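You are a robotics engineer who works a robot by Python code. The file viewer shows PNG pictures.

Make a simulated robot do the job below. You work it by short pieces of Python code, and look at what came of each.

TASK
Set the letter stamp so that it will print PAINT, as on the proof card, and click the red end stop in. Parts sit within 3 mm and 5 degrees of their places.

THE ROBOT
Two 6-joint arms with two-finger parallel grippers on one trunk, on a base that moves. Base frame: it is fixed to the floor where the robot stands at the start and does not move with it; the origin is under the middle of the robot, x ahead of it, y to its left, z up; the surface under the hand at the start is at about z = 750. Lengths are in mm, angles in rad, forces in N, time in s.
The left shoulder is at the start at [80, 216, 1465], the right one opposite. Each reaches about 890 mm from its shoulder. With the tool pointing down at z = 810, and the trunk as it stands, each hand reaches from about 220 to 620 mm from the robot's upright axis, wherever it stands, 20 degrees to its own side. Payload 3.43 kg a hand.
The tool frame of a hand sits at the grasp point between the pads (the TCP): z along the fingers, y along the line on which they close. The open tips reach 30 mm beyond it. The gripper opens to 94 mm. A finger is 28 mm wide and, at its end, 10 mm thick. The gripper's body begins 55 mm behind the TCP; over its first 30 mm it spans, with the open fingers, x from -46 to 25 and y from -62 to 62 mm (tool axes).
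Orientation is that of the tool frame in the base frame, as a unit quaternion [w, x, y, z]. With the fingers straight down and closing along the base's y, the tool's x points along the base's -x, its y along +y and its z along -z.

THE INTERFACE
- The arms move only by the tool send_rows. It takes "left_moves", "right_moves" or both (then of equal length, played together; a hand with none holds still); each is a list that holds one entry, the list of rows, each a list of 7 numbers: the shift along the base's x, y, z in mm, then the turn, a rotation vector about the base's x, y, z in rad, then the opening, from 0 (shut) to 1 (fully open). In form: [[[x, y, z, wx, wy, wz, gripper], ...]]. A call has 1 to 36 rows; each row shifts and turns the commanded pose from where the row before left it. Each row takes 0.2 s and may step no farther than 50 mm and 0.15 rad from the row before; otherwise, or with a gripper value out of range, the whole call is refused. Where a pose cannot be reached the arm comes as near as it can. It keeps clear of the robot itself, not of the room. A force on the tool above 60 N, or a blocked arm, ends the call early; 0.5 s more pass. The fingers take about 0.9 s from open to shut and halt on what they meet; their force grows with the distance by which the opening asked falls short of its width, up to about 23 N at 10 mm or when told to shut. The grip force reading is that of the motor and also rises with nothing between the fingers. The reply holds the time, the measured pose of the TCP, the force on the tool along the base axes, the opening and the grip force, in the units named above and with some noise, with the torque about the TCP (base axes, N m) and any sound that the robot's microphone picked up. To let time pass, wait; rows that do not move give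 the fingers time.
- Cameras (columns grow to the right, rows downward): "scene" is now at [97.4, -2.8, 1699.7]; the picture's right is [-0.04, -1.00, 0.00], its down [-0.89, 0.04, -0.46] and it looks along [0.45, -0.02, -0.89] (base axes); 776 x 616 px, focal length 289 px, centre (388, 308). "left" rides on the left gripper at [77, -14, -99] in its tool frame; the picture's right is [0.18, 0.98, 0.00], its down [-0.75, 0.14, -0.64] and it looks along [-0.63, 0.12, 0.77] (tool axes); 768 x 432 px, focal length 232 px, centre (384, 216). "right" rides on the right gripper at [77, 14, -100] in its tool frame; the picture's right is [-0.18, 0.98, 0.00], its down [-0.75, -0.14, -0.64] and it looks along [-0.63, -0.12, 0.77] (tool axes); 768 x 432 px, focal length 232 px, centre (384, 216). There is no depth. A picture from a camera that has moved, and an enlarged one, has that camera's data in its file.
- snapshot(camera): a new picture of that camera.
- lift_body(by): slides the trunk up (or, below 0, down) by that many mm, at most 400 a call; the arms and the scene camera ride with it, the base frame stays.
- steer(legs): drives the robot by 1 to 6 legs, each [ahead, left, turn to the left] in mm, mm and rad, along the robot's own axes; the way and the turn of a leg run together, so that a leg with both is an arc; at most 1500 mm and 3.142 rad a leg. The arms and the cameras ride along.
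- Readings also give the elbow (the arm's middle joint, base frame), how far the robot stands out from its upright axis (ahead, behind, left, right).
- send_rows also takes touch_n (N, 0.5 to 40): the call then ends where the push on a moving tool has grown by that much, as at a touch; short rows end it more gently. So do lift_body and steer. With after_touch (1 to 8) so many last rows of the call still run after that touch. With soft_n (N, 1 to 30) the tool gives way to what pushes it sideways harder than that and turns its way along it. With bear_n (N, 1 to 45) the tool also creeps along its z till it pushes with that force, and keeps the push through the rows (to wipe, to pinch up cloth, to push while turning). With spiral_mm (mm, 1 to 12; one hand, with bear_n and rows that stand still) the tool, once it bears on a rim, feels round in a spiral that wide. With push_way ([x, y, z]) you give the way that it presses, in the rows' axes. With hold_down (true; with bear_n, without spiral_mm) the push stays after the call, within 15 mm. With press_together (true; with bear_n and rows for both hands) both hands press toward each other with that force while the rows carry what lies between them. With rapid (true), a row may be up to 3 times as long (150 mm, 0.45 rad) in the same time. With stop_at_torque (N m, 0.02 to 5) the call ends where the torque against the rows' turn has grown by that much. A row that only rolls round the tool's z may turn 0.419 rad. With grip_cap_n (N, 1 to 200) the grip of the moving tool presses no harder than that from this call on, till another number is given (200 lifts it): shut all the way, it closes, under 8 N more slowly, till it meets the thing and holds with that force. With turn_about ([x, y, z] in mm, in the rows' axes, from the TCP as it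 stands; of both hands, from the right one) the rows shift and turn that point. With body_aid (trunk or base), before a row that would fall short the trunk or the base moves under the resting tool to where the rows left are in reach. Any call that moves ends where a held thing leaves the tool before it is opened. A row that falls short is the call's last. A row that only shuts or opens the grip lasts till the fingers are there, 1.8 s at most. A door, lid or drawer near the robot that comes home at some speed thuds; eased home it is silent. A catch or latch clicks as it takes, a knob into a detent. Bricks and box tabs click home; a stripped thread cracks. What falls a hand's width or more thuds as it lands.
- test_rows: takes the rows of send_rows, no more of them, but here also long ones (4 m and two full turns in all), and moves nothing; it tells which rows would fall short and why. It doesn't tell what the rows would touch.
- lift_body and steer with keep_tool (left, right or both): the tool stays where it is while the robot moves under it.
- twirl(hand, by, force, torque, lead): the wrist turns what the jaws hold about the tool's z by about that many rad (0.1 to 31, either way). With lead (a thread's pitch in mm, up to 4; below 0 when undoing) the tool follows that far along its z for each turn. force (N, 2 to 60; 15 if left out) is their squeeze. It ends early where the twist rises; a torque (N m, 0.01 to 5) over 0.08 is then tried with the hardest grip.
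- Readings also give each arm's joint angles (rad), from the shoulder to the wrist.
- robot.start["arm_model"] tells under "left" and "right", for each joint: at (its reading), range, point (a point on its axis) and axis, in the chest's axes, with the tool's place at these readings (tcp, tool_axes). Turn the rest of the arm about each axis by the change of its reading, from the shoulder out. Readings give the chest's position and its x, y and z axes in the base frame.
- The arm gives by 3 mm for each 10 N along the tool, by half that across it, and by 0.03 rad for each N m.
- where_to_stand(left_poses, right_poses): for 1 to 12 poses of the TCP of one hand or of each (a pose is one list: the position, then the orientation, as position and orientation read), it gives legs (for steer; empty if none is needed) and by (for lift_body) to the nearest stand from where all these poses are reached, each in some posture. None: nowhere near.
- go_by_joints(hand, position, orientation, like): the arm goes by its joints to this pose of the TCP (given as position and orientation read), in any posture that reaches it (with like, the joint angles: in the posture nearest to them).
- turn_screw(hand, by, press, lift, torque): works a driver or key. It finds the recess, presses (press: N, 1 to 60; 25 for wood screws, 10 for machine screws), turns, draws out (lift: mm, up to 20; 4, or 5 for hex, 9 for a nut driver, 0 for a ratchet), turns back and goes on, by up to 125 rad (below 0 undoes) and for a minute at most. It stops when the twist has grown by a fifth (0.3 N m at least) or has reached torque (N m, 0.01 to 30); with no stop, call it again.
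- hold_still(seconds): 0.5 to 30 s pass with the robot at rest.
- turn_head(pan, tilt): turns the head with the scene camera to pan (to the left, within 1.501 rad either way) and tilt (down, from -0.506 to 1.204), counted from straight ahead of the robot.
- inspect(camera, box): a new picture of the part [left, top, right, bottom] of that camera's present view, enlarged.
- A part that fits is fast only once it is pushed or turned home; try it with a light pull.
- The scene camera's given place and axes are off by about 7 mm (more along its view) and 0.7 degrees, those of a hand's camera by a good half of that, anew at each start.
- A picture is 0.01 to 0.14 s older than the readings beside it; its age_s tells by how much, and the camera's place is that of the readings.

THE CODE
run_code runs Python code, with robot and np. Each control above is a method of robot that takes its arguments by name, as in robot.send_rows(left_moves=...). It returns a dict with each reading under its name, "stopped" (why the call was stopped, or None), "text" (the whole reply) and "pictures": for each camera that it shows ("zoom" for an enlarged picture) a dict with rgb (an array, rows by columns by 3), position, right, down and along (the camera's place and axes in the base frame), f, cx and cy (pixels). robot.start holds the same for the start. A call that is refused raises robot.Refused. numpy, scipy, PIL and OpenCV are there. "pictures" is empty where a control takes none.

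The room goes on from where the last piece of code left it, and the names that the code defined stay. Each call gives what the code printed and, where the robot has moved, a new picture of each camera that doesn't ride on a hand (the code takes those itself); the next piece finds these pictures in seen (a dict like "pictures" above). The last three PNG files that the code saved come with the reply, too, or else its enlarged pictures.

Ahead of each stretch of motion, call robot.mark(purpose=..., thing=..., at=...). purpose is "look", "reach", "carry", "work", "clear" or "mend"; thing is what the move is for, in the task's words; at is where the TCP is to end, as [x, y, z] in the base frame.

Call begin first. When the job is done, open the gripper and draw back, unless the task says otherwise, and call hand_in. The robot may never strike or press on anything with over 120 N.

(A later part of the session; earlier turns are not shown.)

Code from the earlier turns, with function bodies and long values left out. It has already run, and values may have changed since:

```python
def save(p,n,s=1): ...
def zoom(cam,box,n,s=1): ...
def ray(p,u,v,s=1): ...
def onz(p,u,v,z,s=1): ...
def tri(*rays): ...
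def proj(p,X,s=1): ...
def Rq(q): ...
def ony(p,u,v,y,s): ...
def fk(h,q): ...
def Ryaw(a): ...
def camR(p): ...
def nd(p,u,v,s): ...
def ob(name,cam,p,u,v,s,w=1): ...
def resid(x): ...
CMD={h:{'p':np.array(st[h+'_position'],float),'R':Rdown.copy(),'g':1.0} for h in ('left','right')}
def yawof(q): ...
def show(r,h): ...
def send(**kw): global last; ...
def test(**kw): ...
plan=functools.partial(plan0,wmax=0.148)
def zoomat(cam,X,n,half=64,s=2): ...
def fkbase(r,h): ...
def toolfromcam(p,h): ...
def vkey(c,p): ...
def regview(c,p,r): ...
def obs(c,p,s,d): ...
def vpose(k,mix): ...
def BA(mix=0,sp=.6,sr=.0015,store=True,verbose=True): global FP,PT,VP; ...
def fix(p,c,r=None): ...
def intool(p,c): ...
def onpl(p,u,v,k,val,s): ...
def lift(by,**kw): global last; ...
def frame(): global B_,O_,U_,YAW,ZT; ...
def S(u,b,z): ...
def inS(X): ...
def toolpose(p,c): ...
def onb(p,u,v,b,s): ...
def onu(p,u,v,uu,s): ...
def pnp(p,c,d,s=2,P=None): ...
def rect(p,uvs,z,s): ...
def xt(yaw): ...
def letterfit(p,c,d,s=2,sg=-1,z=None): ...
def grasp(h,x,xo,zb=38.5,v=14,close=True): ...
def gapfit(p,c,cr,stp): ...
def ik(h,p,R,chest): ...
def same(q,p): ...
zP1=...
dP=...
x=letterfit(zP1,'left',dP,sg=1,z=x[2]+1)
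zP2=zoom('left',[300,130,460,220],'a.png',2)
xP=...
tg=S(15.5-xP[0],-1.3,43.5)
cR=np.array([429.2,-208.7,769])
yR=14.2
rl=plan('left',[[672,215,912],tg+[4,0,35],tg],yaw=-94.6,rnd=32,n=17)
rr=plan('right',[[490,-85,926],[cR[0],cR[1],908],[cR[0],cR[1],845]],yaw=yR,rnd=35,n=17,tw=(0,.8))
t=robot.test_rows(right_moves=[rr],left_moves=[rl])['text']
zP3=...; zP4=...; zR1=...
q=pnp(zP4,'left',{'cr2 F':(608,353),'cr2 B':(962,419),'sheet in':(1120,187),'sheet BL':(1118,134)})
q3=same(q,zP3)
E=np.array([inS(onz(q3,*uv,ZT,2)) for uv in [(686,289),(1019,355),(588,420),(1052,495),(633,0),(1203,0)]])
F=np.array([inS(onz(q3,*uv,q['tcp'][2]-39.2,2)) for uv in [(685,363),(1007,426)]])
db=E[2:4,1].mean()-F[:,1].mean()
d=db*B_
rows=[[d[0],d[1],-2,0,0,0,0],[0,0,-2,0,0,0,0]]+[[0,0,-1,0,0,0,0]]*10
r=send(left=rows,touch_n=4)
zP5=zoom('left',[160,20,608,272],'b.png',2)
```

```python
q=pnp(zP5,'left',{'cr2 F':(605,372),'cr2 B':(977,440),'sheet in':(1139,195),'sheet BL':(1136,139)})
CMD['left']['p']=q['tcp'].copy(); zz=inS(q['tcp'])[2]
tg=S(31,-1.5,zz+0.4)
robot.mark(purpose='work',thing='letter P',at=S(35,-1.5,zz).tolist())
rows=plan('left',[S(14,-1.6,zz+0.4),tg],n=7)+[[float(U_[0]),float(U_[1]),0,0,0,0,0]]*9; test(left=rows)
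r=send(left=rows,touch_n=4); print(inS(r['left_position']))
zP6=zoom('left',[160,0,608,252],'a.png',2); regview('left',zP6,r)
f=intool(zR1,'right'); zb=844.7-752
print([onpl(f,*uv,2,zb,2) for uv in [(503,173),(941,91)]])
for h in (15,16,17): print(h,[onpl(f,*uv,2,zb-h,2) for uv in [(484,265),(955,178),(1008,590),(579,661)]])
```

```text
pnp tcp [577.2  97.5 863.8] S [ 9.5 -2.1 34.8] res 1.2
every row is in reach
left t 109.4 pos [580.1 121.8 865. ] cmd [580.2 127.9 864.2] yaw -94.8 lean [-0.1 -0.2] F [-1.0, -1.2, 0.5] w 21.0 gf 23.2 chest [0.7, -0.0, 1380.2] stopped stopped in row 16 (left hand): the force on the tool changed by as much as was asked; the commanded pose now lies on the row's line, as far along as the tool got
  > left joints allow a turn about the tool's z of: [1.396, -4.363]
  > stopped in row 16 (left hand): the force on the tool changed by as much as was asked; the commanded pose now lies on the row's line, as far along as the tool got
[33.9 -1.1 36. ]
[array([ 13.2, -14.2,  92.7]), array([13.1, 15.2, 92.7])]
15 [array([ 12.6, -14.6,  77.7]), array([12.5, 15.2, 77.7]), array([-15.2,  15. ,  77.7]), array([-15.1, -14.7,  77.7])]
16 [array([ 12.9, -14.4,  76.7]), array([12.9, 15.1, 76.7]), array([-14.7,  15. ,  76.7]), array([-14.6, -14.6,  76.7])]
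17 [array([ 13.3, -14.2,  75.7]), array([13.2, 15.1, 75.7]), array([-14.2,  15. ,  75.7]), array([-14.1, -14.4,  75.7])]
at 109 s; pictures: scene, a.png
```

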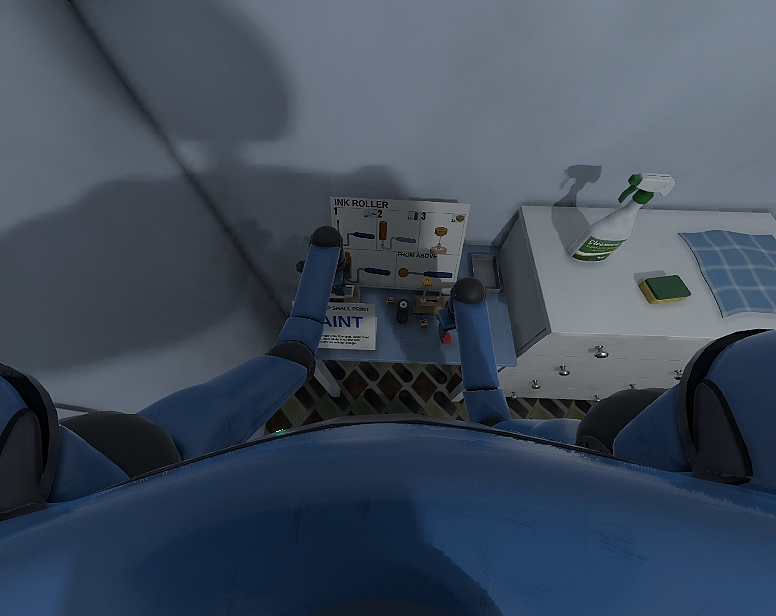

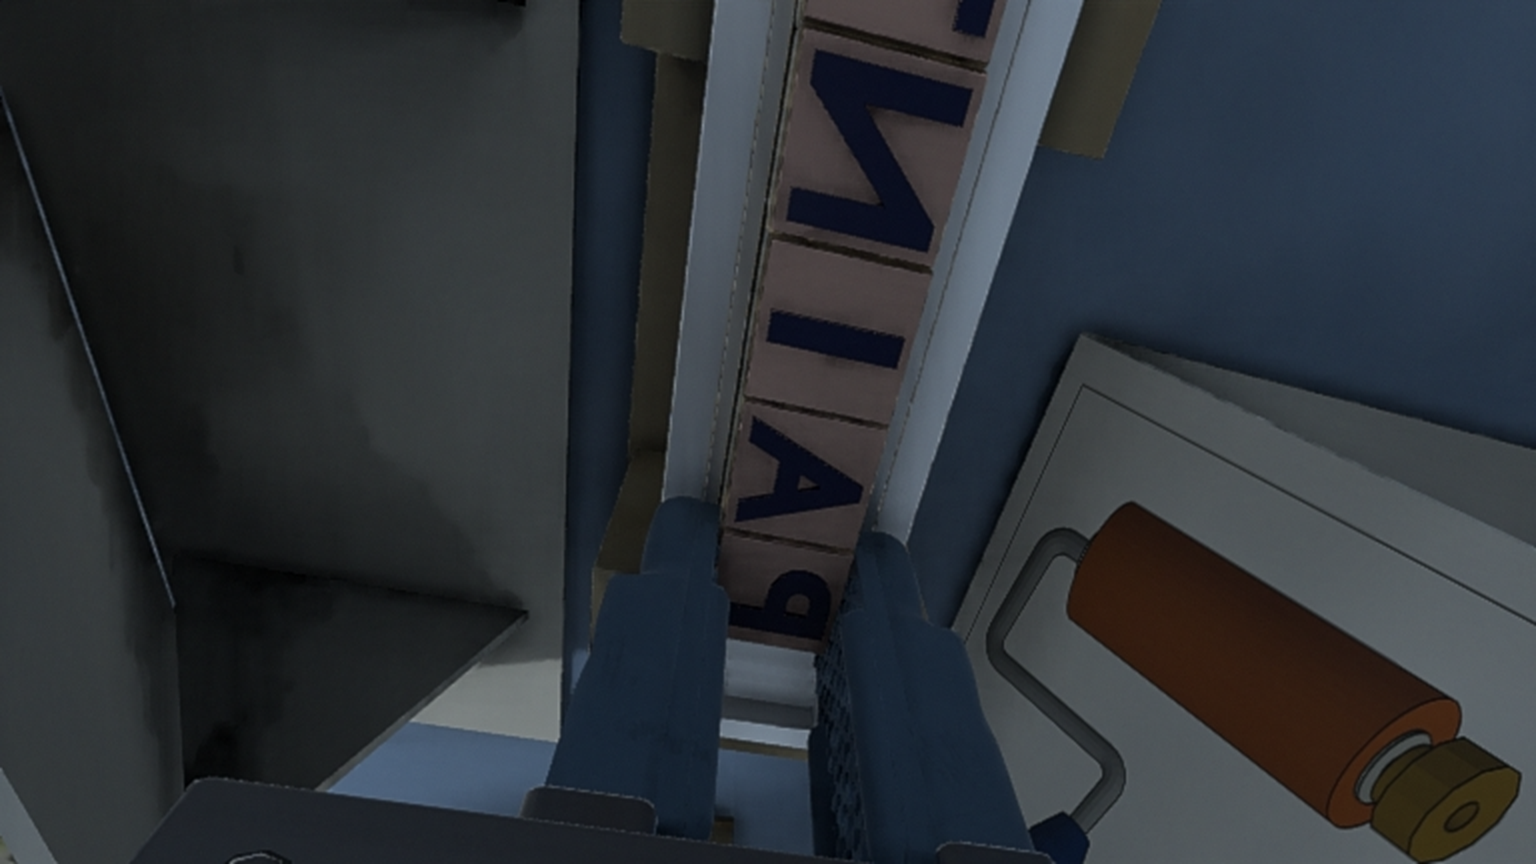

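```python
CMD['left']['p']=np.array([580,122.5,864.5]); CMD['left']['g']=0.38
c=CMD['right']; tg=c['p']+c['R']@np.array([-0.4-0.5,0.4,0]); dz=92.7-38.7
rl=plan('left',[[580,122.5,925],[590,300,960]],n=11,rnd=30)
rr=plan('right',[tg-[0,0,dz*.4],tg-[0,0,dz]],n=11)
t=robot.test_rows(right_moves=[rr],left_moves=[rl])['text']; print(t)
if 'every row' in t:
    robot.mark(purpose='clear',thing='letter P',at=[590,300,960])
    r=send(left=[[0,0,0,0,0,0,0.38]])
    robot.mark(purpose='reach',thing='red end stop',at=(tg-[0,0,dz]).tolist())
    r=send(right=rr,left=rl)
    if not r['stopped']: r=send(right=[[0,0,0,0,0,0,0.0]])
    zR2=zoom('right',[310,130,470,220],'a.png',2); regview('right',zR2,r)
    zs10=zoomat('scene',S(65,0,5),'b.png',half=36,s=1.5)
```

```text
every row is in reach
left t 110.0 pos [580.5 123.9 863.8] cmd [580.  122.5 864.5] yaw -94.8 lean [-0.1 -0.2] F [0.0, 0.3, -0.2] w 35.9 gf 0.0 chest [1.1, 0.8, 1380.2] stopped None
  > left joints allow a turn about the tool's z of: [1.396, -4.363]
left t 112.6 pos [588.8 300.9 958.8] cmd [590. 300. 960.] yaw -94.9 lean [-0.1 -0.1] F [0.4, 0.3, -0.9] w 35.9 gf 0.0 chest [0.8, 0.4, 1380.2] stopped None
  > left joints allow a turn about the tool's z of: [1.047, -4.712]
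  > right joints allow a turn about the tool's z of: [3.142, -2.793]
right t 112.6 pos [ 429.9 -209.   791.3] cmd [ 430.  -208.1  791. ] yaw 14.3 lean [ 0.1 -0.1] F [-0.4, -0.5, 0.5] w 42.7 gf 0.1 chest [0.8, 0.4, 1380.2] stopped None
  > left joints allow a turn about the tool's z of: [1.047, -4.712]
  > right joints allow a turn about the tool's z of: [3.142, -2.793]
right t 113.6 pos [ 430.4 -208.9  791.5] cmd [ 430.  -208.1  791. ] yaw 14.3 lean [ 0.1 -0.1] F [0.3, -0.1, 0.4] w 28.7 gf 23.1 chest [0.7, 0.5, 1380.2] stopped None
  > right joints allow a turn about the tool's z of: [3.142, -2.793]
at 114 s; pictures: scene, a.png, b.png
```

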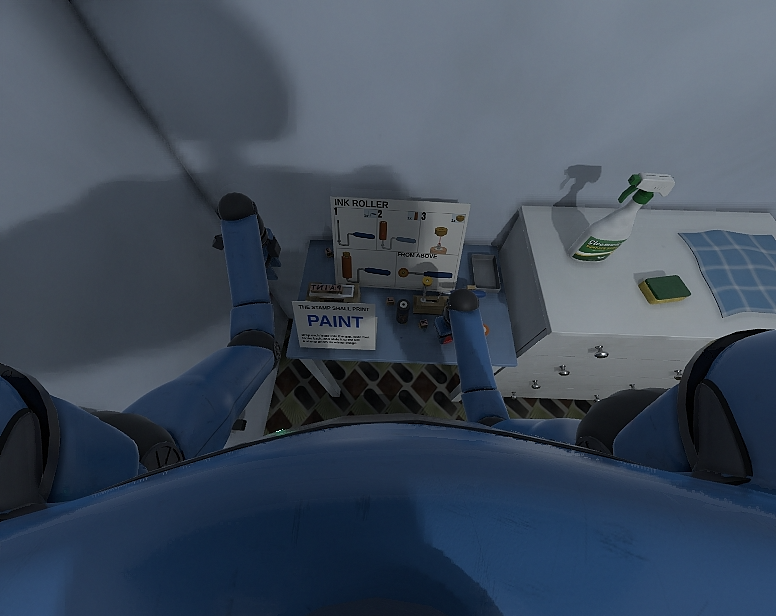

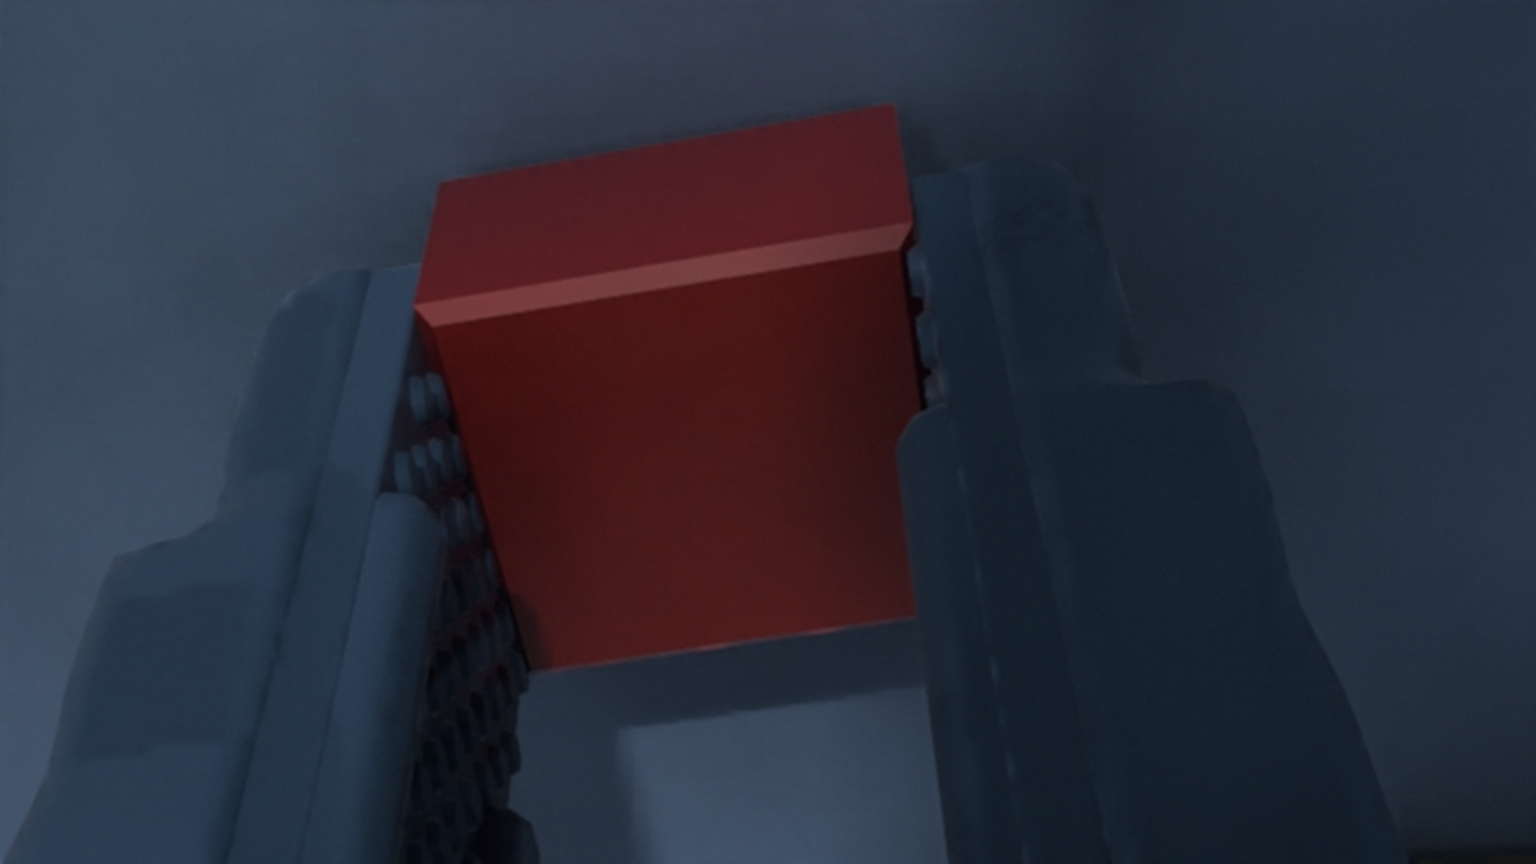

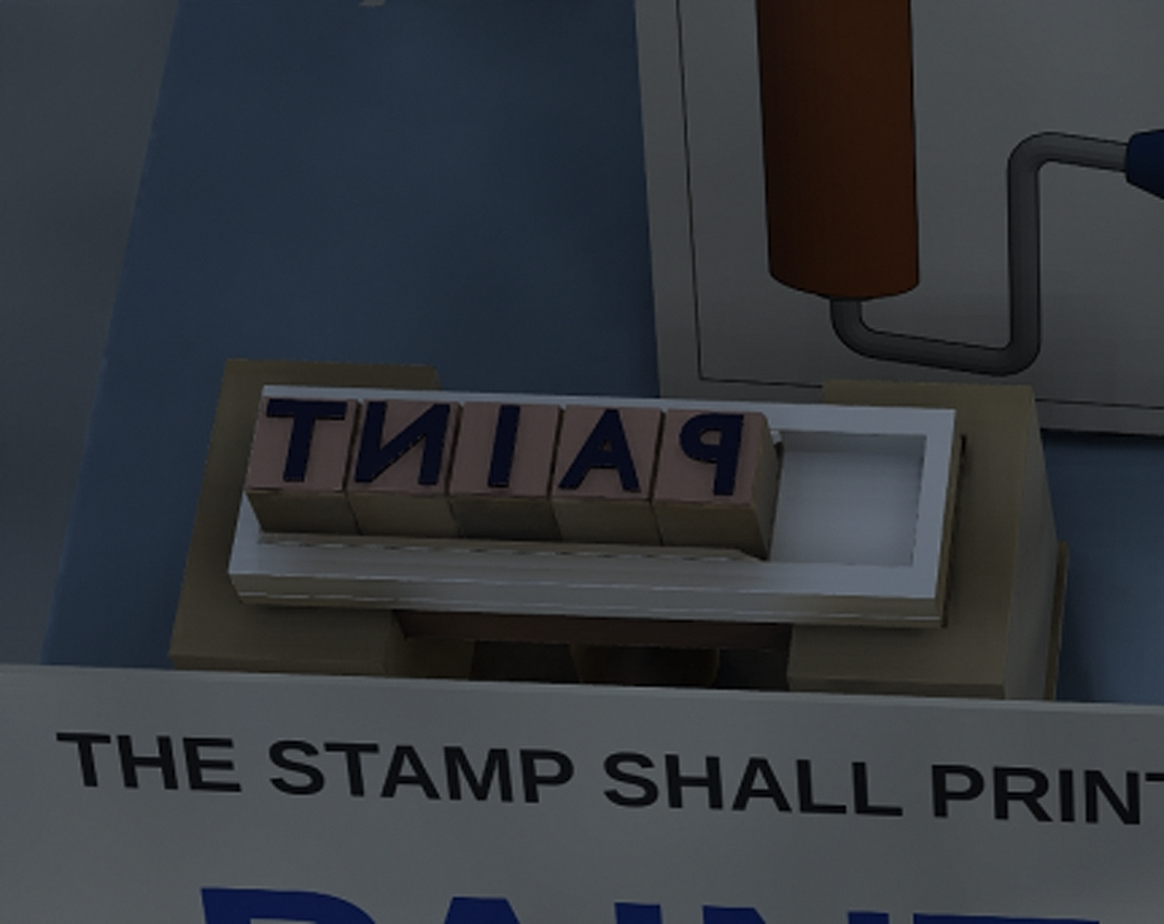

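```python
f=intool(zR2,'right'); zb=39.3
print([onpl(f,*uv,2,zb,2) for uv in [(440,184),(895,104)]],[onpl(f,*uv,2,zb-16.8,2) for uv in [(415,306),(914,221),(529,673)]])
CMD['right']['p']=np.array([430.1,-208.7,791.3])
tg=S(13.5,-0.2,43)
robot.mark(purpose='carry',thing='red end stop',at=S(16,-0.2,35).tolist())
rows=plan('right',[[430.1,-208.7,910],[488,-85,927],[572,-20,925],tg+[0,-2,28],tg],yaw=85.3,rnd=35,tw=(0.2,0.85)); print(len(rows))
t=robot.test_rows(right_moves=[rows])['text']; print(t)
if 'every row' in t:
    r=send(right=rows)
    zR3=zoom('right',[310,110,470,200],'a.png',2); regview('right',zR3,r)
    zR4=zoom('right',[310,170,470,260],'b.png',2)
```

```text
[array([ 14.9, -14.7,  39.3]), array([14.8, 14.9, 39.3])] [array([ 14.9, -14.6,  22.5]), array([14.9, 14.8, 22.5]), array([-12.3, -14.2,  22.5])]
21
every row is in reach
right t 118.3 pos [579.3 101.1 872.4] cmd [579.4 101.3 872. ] yaw 85.4 lean [0.4 0.1] F [0.6, 0.4, -0.3] w 28.7 gf 22.6 chest [0.9, 0.6, 1380.2] stopped None
  > right joints allow a turn about the tool's z of: [3.84, -2.094]
at 118 s; pictures: scene, a.png, b.png
```

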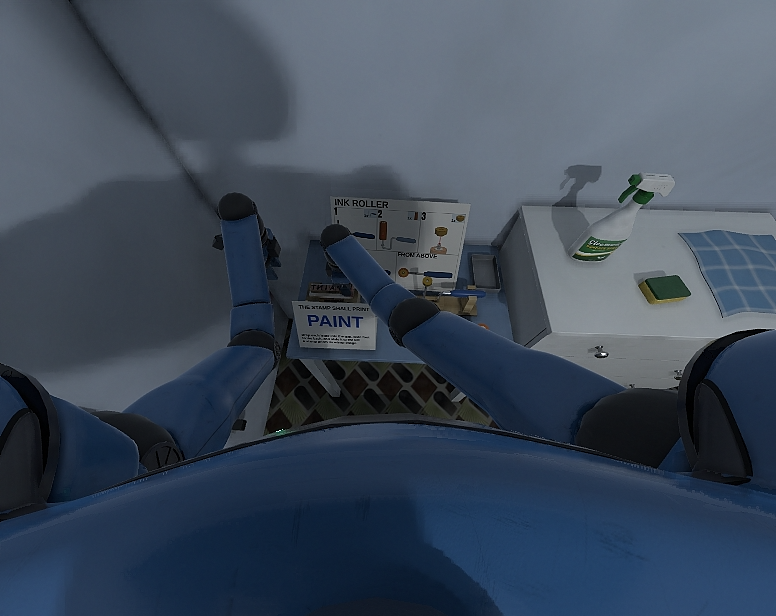

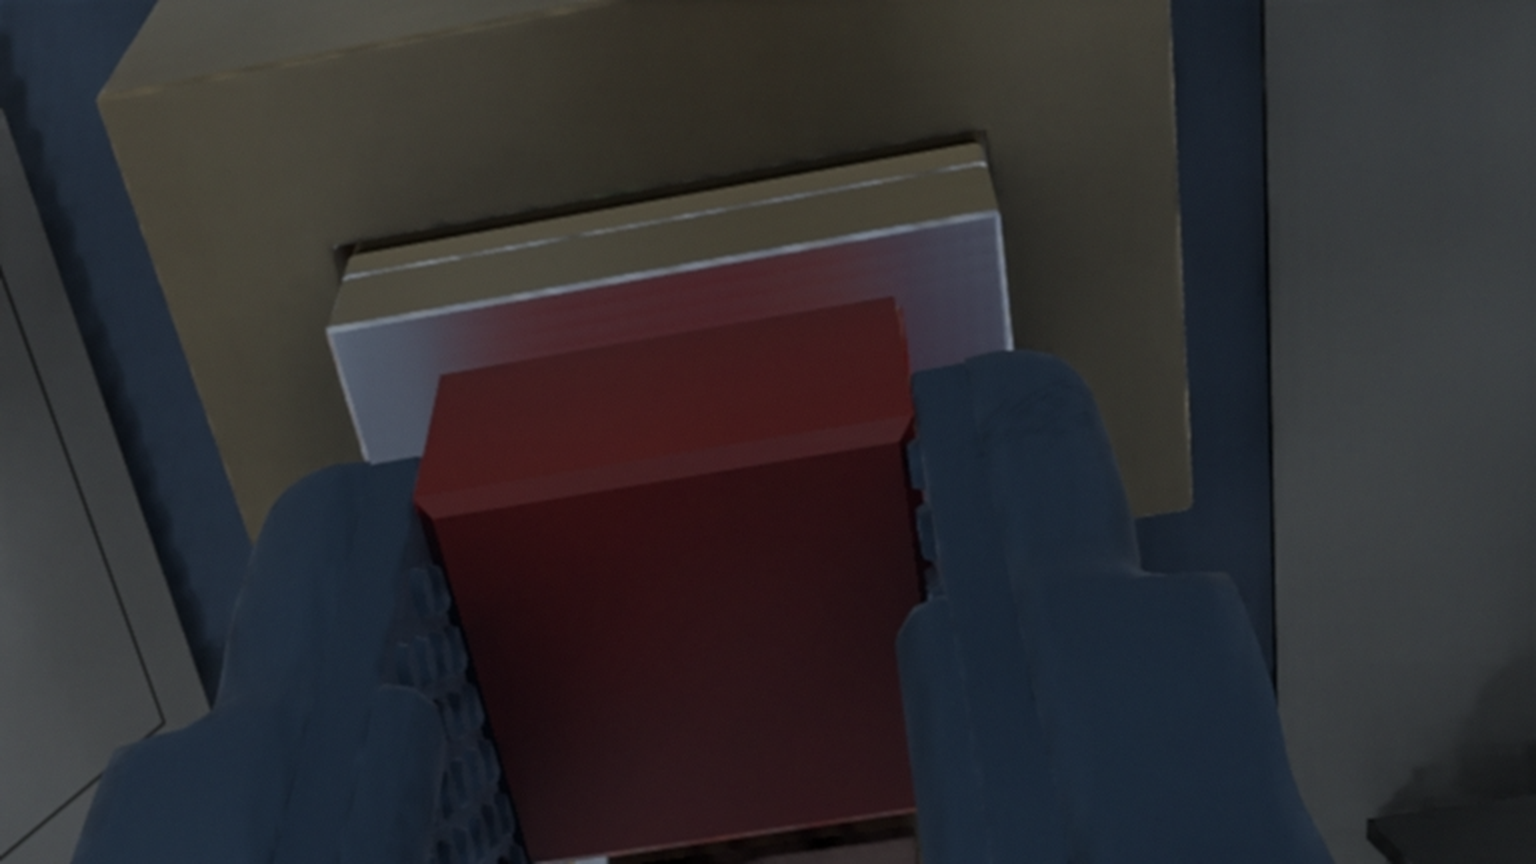

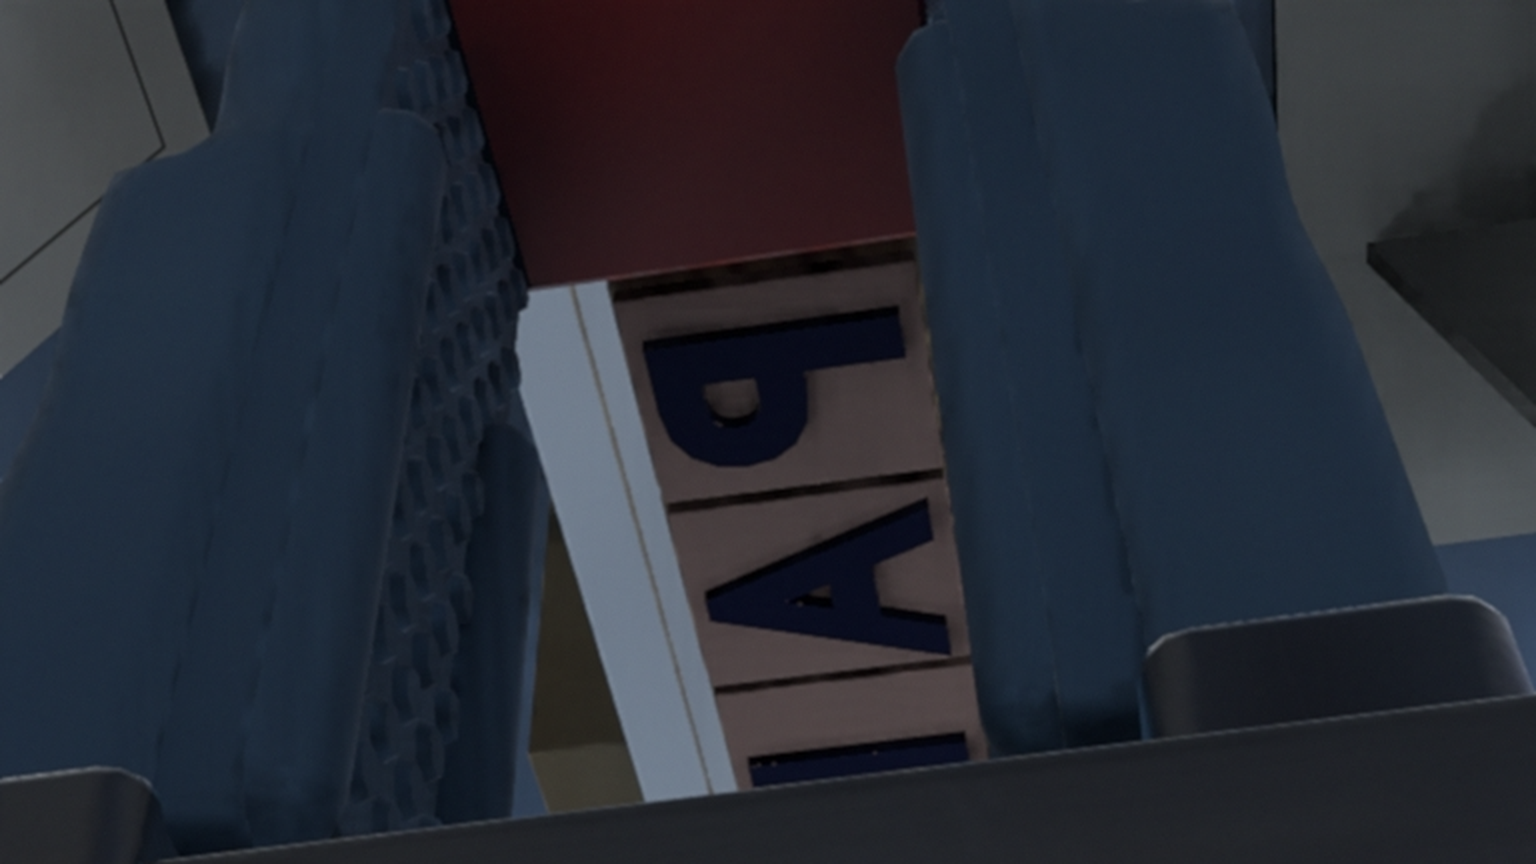

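```python
q=pnp(zR3,'right',{'cradle BR':(97,98),'cr2 F':(1193,509),'sheet in':(163,722)})
print([inS(onz(q,*uv,ZT,2)) for uv in [(326,330),(999,210),(903,309)]])
for zb in (39.3,41,42.3): print(zb,[inS(onz(q,*uv,q['tcp'][2]-zb,2)) for uv in [(440,376),(895,296)]], inS(onz(q,529,865,q['tcp'][2]-zb+16.8,2)))
q4=same(q,zR4)
for h in (14.4,16,17.4): print(h,[inS(onz(q4,*uv,ZT+h,2)) for uv in [(614,302),(914,262),(668,503),(941,469),(716,690)]])
fs=fix(zs10,'scene'); print([inS(onz(fs,*uv,ZT,1.5)) for uv in [(954,409),(938,598),(229,573),(263,385)]])
zs11=zoomat('scene',S(20,0,10),'b.png',half=22,s=1.5)
```

```text
pnp tcp [578.8 100.8 871.8] S [13.  -0.7 42.8] res 0.4
[array([-4.7, 21.5,  0. ]), array([ -4.7, -22.4,   0. ]), array([  0.6, -15.7,   0. ])]
39.3 [array([-1.8, 14.3,  3.5]), array([ -1.9, -15.3,   3.5])] [25.4 13.7 20.3]
41 [array([-1.1, 14.6,  1.8]), array([ -1.1, -15.3,   1.8])] [26.7 14.1 18.6]
42.3 [array([-0.5, 14.9,  0.5]), array([ -0.6, -15.3,   0.5])] [27.6 14.4 17.3]
14.4 [array([31.8,  9.5, 14.4]), array([ 32.1, -11.6,  14.4]), array([51.2,  9.4, 14.4]), array([ 51.4, -11.3,  14.4]), array([72.1,  9.5, 14.4])]
16 [array([30.7,  9.2, 16. ]), array([ 30.9, -11.7,  16. ]), array([49.8,  9.1, 16. ]), array([ 50. , -11.3,  16. ]), array([70.4,  9.2, 16. ])]
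17.4 [array([29.6,  8.9, 17.4]), array([ 29.9, -11.7,  17.4]), array([48.5,  8.9, 17.4]), array([ 48.7, -11.4,  17.4]), array([68.9,  8.9, 17.4])]
[array([-4.4, 21.4,  0. ]), array([ -5.3, -22.4,   0. ]), array([135.1, -22.3,   0. ]), array([135.5,  21.6,   0. ])]
at 118 s; pictures: b.png
```

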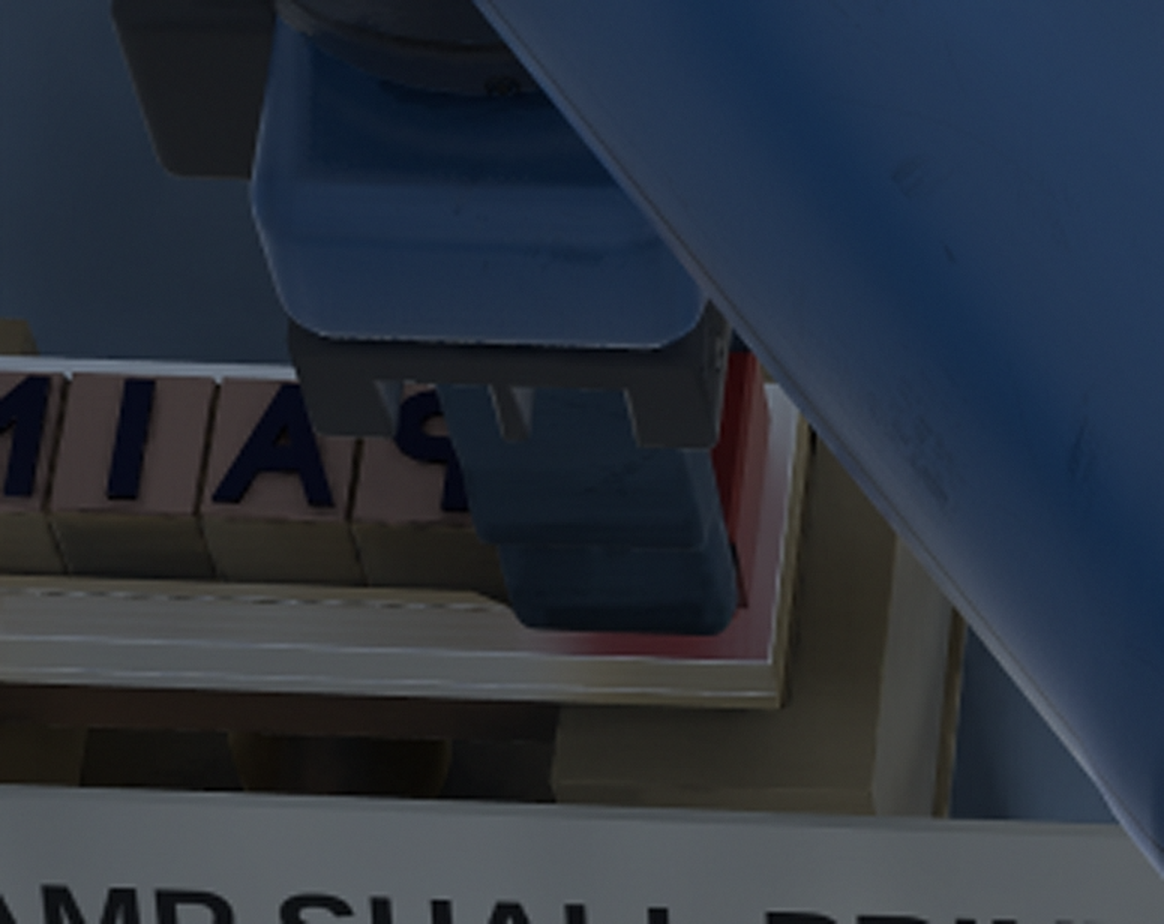

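```python
d=2.7*U_
rows=[[d[0],d[1],0,0,0,0,0],[0,0,-0.5,0,0,0,0]]+[[0,0,-1,0,0,0,0]]*11
test(right=rows)
r=send(right=rows,touch_n=4); print(inS(r['right_position']))
zR5=zoom('right',[310,110,470,200],'a.png',2); regview('right',zR5,r)
zs12=zoomat('scene',S(20,0,10),'b.png',half=22,s=1.5)
```

```text
every row is in reach
right t 120.2 pos [578.4 104.6 870.2] cmd [579.6 104.  860.5] yaw 85.4 lean [ 0.4 -0.1] F [0.7, 0.4, -0.3] w 28.7 gf 23.0 chest [1.0, 0.5, 1380.2] stopped stopped in row 7 (right hand): the force on the tool changed by as much as was asked; the commanded pose now lies on the row's line, as far along as the tool got
  > right joints allow a turn about the tool's z of: [3.84, -2.094]
  > stopped in row 7 (right hand): the force on the tool changed by as much as was asked; the commanded pose now lies on the row's line, as far along as the tool got
[16.7 -1.4 41.2]
at 120 s; pictures: scene, a.png, b.png
```

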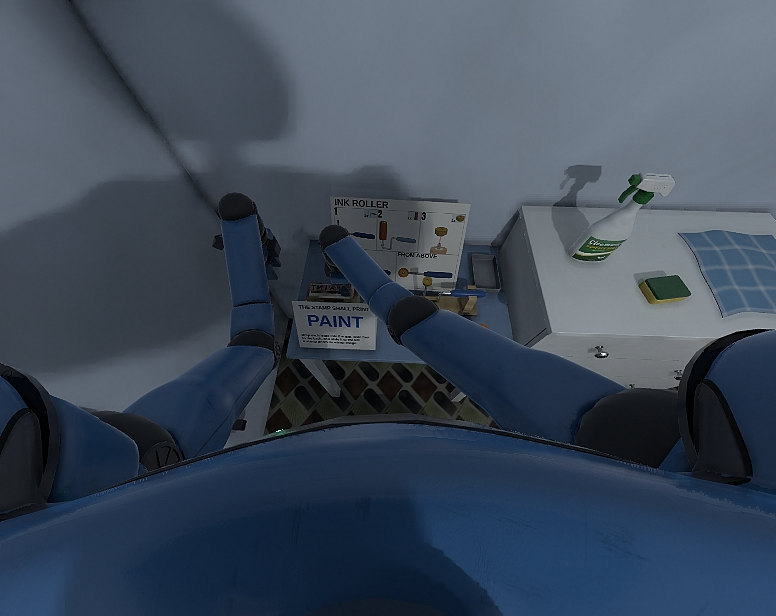

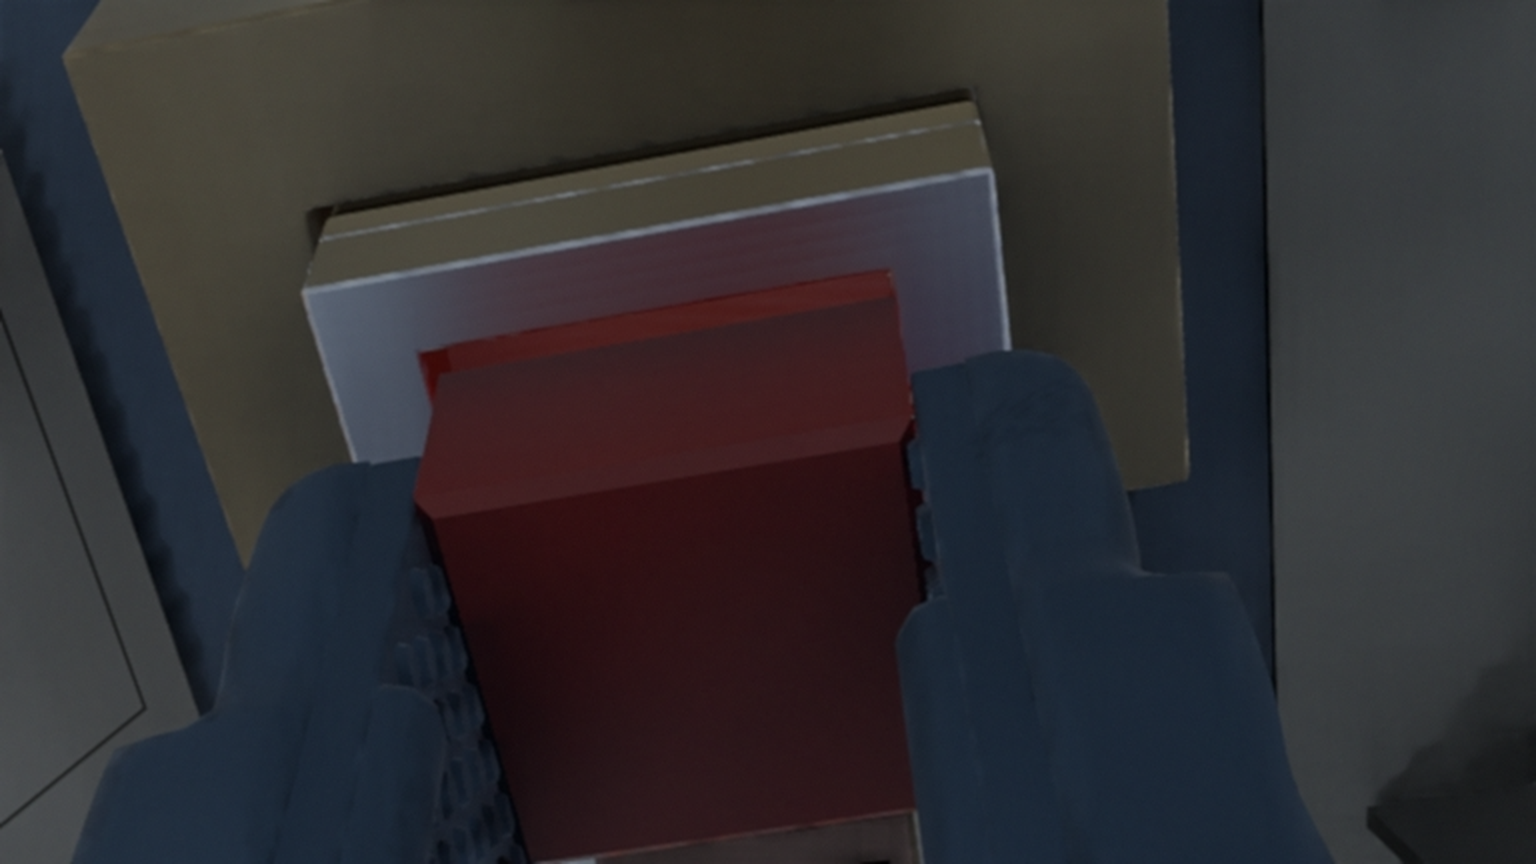

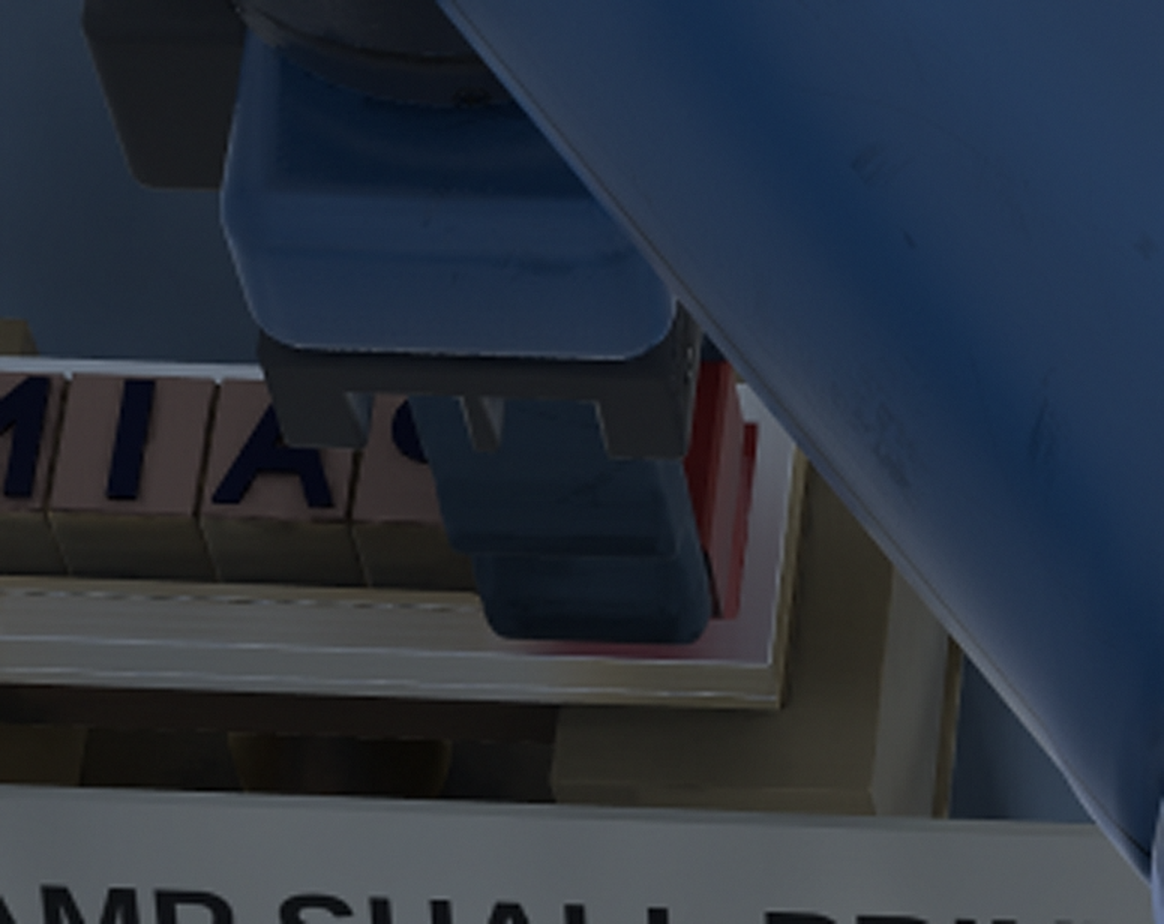

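```python
q=pnp(zR5,'right',{'cradle BR':(64,55),'cr2 F':(1189,480),'sheet in':(145,708)})
print([inS(onz(q,*uv,ZT,2)) for uv in [(418,352),(891,268)]],[inS(onz(q,*uv,ZT,2)) for uv in [(440,376),(895,296)]])
d=0.6*B_-0.8*U_
rows=[[d[0],d[1],0.5,0,0,0,0],[0,0,0,0,0,0,0]]+[[0,0,-1,0,0,0,0]]*10
r=send(right=rows,touch_n=4); print(inS(r['right_position']))
zR6=zoom('right',[310,110,470,200],'a.png',2); regview('right',zR6,r)
zs12=zoomat('scene',S(20,0,10),'b.png',half=22,s=1.5)
```

```text
pnp tcp [578.6 104.5 869.8] S [16.6 -1.2 40.8] res 0.5
[array([ 0.5, 15.1,  0. ]), array([  0.5, -15.8,   0. ])] [array([ 2.4, 14.1,  0. ]), array([  2.3, -15.8,   0. ])]
right t 123.0 pos [578.9 103.1 862.9] cmd [578.9 103.8 860.7] yaw 85.2 lean [ 0.3 -0. ] F [-0.3, -1.4, -1.1] w 28.7 gf 23.4 chest [0.9, 0.3, 1380.2] stopped stopped in row 12 (right hand): the force on the tool changed by as much as was asked; the commanded pose now lies on the row's line, as far along as the tool got
  > right joints allow a turn about the tool's z of: [3.84, -2.094]
  > heard: snap
  > stopped in row 12 (right hand): the force on the tool changed by as much as was asked; the commanded pose now lies on the row's line, as far along as the tool got
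[15.2 -0.8 33.9]
at 123 s; pictures: scene, a.png, b.png
```

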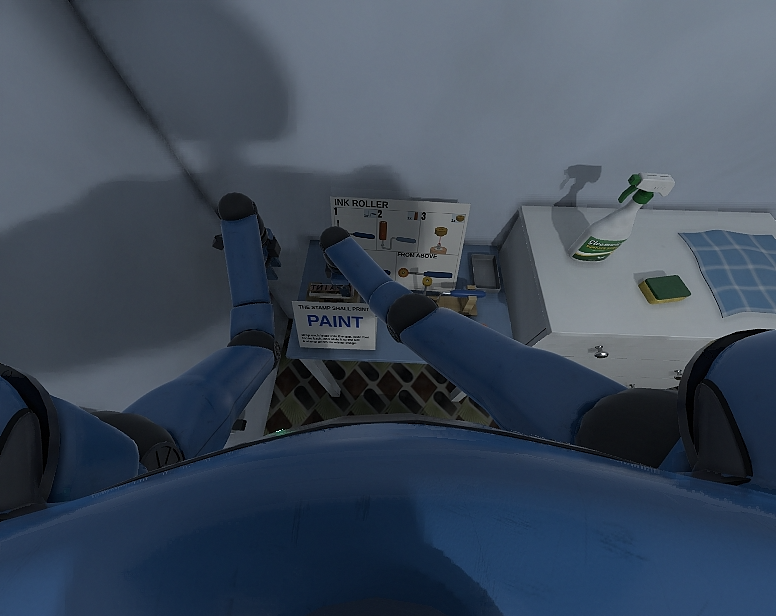

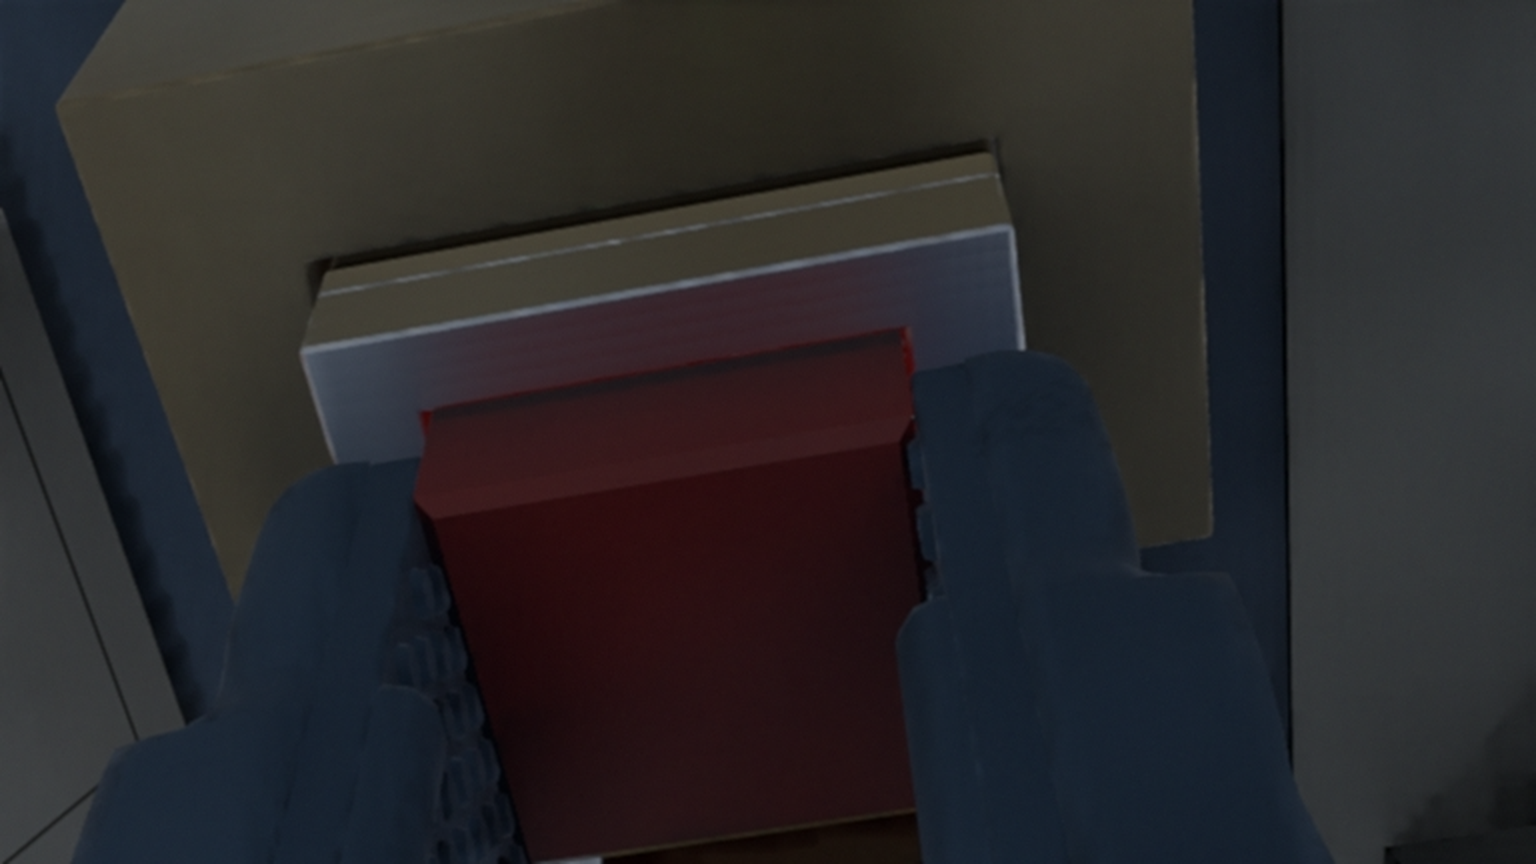

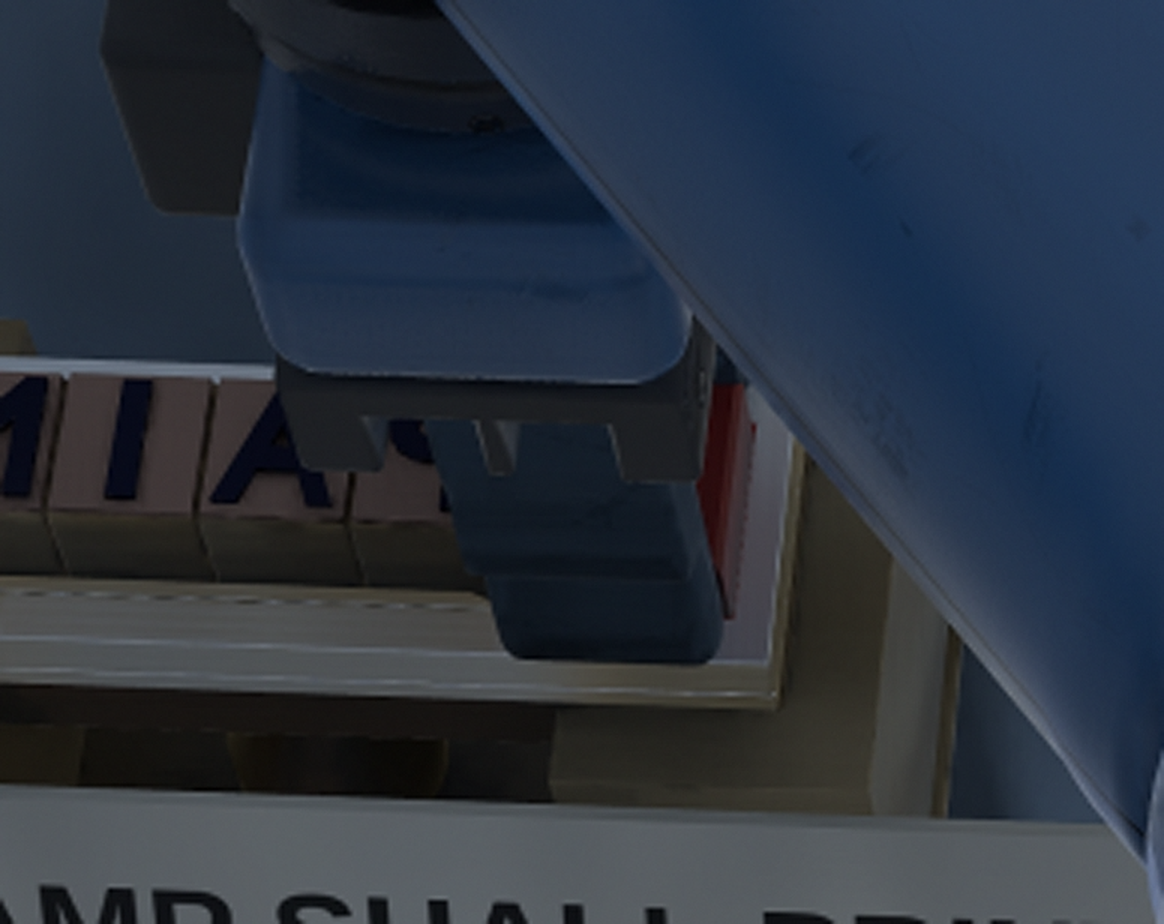

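```python
robot.mark(purpose='work',thing='red end stop',at=[579,103,862.5])
r=send(right=[[0,0,-1,0,0,0,0]]*6,touch_n=12); print(inS(r['right_position']))
zR7=zoom('right',[310,110,470,200],'a.png',2); regview('right',zR7,r)
r=send(right=[[0,0,1,0,0,0,0]]*2+[[0,0,0,0,0,0,0]]*2); print(inS(r['right_position']))
zR8=zoom('right',[310,110,470,200],'b.png',2); regview('right',zR8,r)
```

```text
right t 124.4 pos [578.9 103.  862.8] cmd [578.9 103.1 856.9] yaw 85.4 lean [ 0.3 -0. ] F [-0.4, -1.5, 11.4] w 28.7 gf 22.9 chest [-0.6, 0.7, 1380.4] stopped None
  > right joints allow a turn about the tool's z of: [3.84, -2.094]
[15.1 -0.8 33.8]
right t 125.3 pos [578.9 103.  862.8] cmd [578.9 103.1 858.9] yaw 85.4 lean [ 0.3 -0. ] F [-0.1, -3.2, 8.1] w 28.7 gf 23.0 chest [-0.2, 0.8, 1380.3] stopped None
  > right joints allow a turn about the tool's z of: [3.84, -2.094]
[15.1 -0.8 33.8]
at 125 s; pictures: scene, a.png, b.png
```

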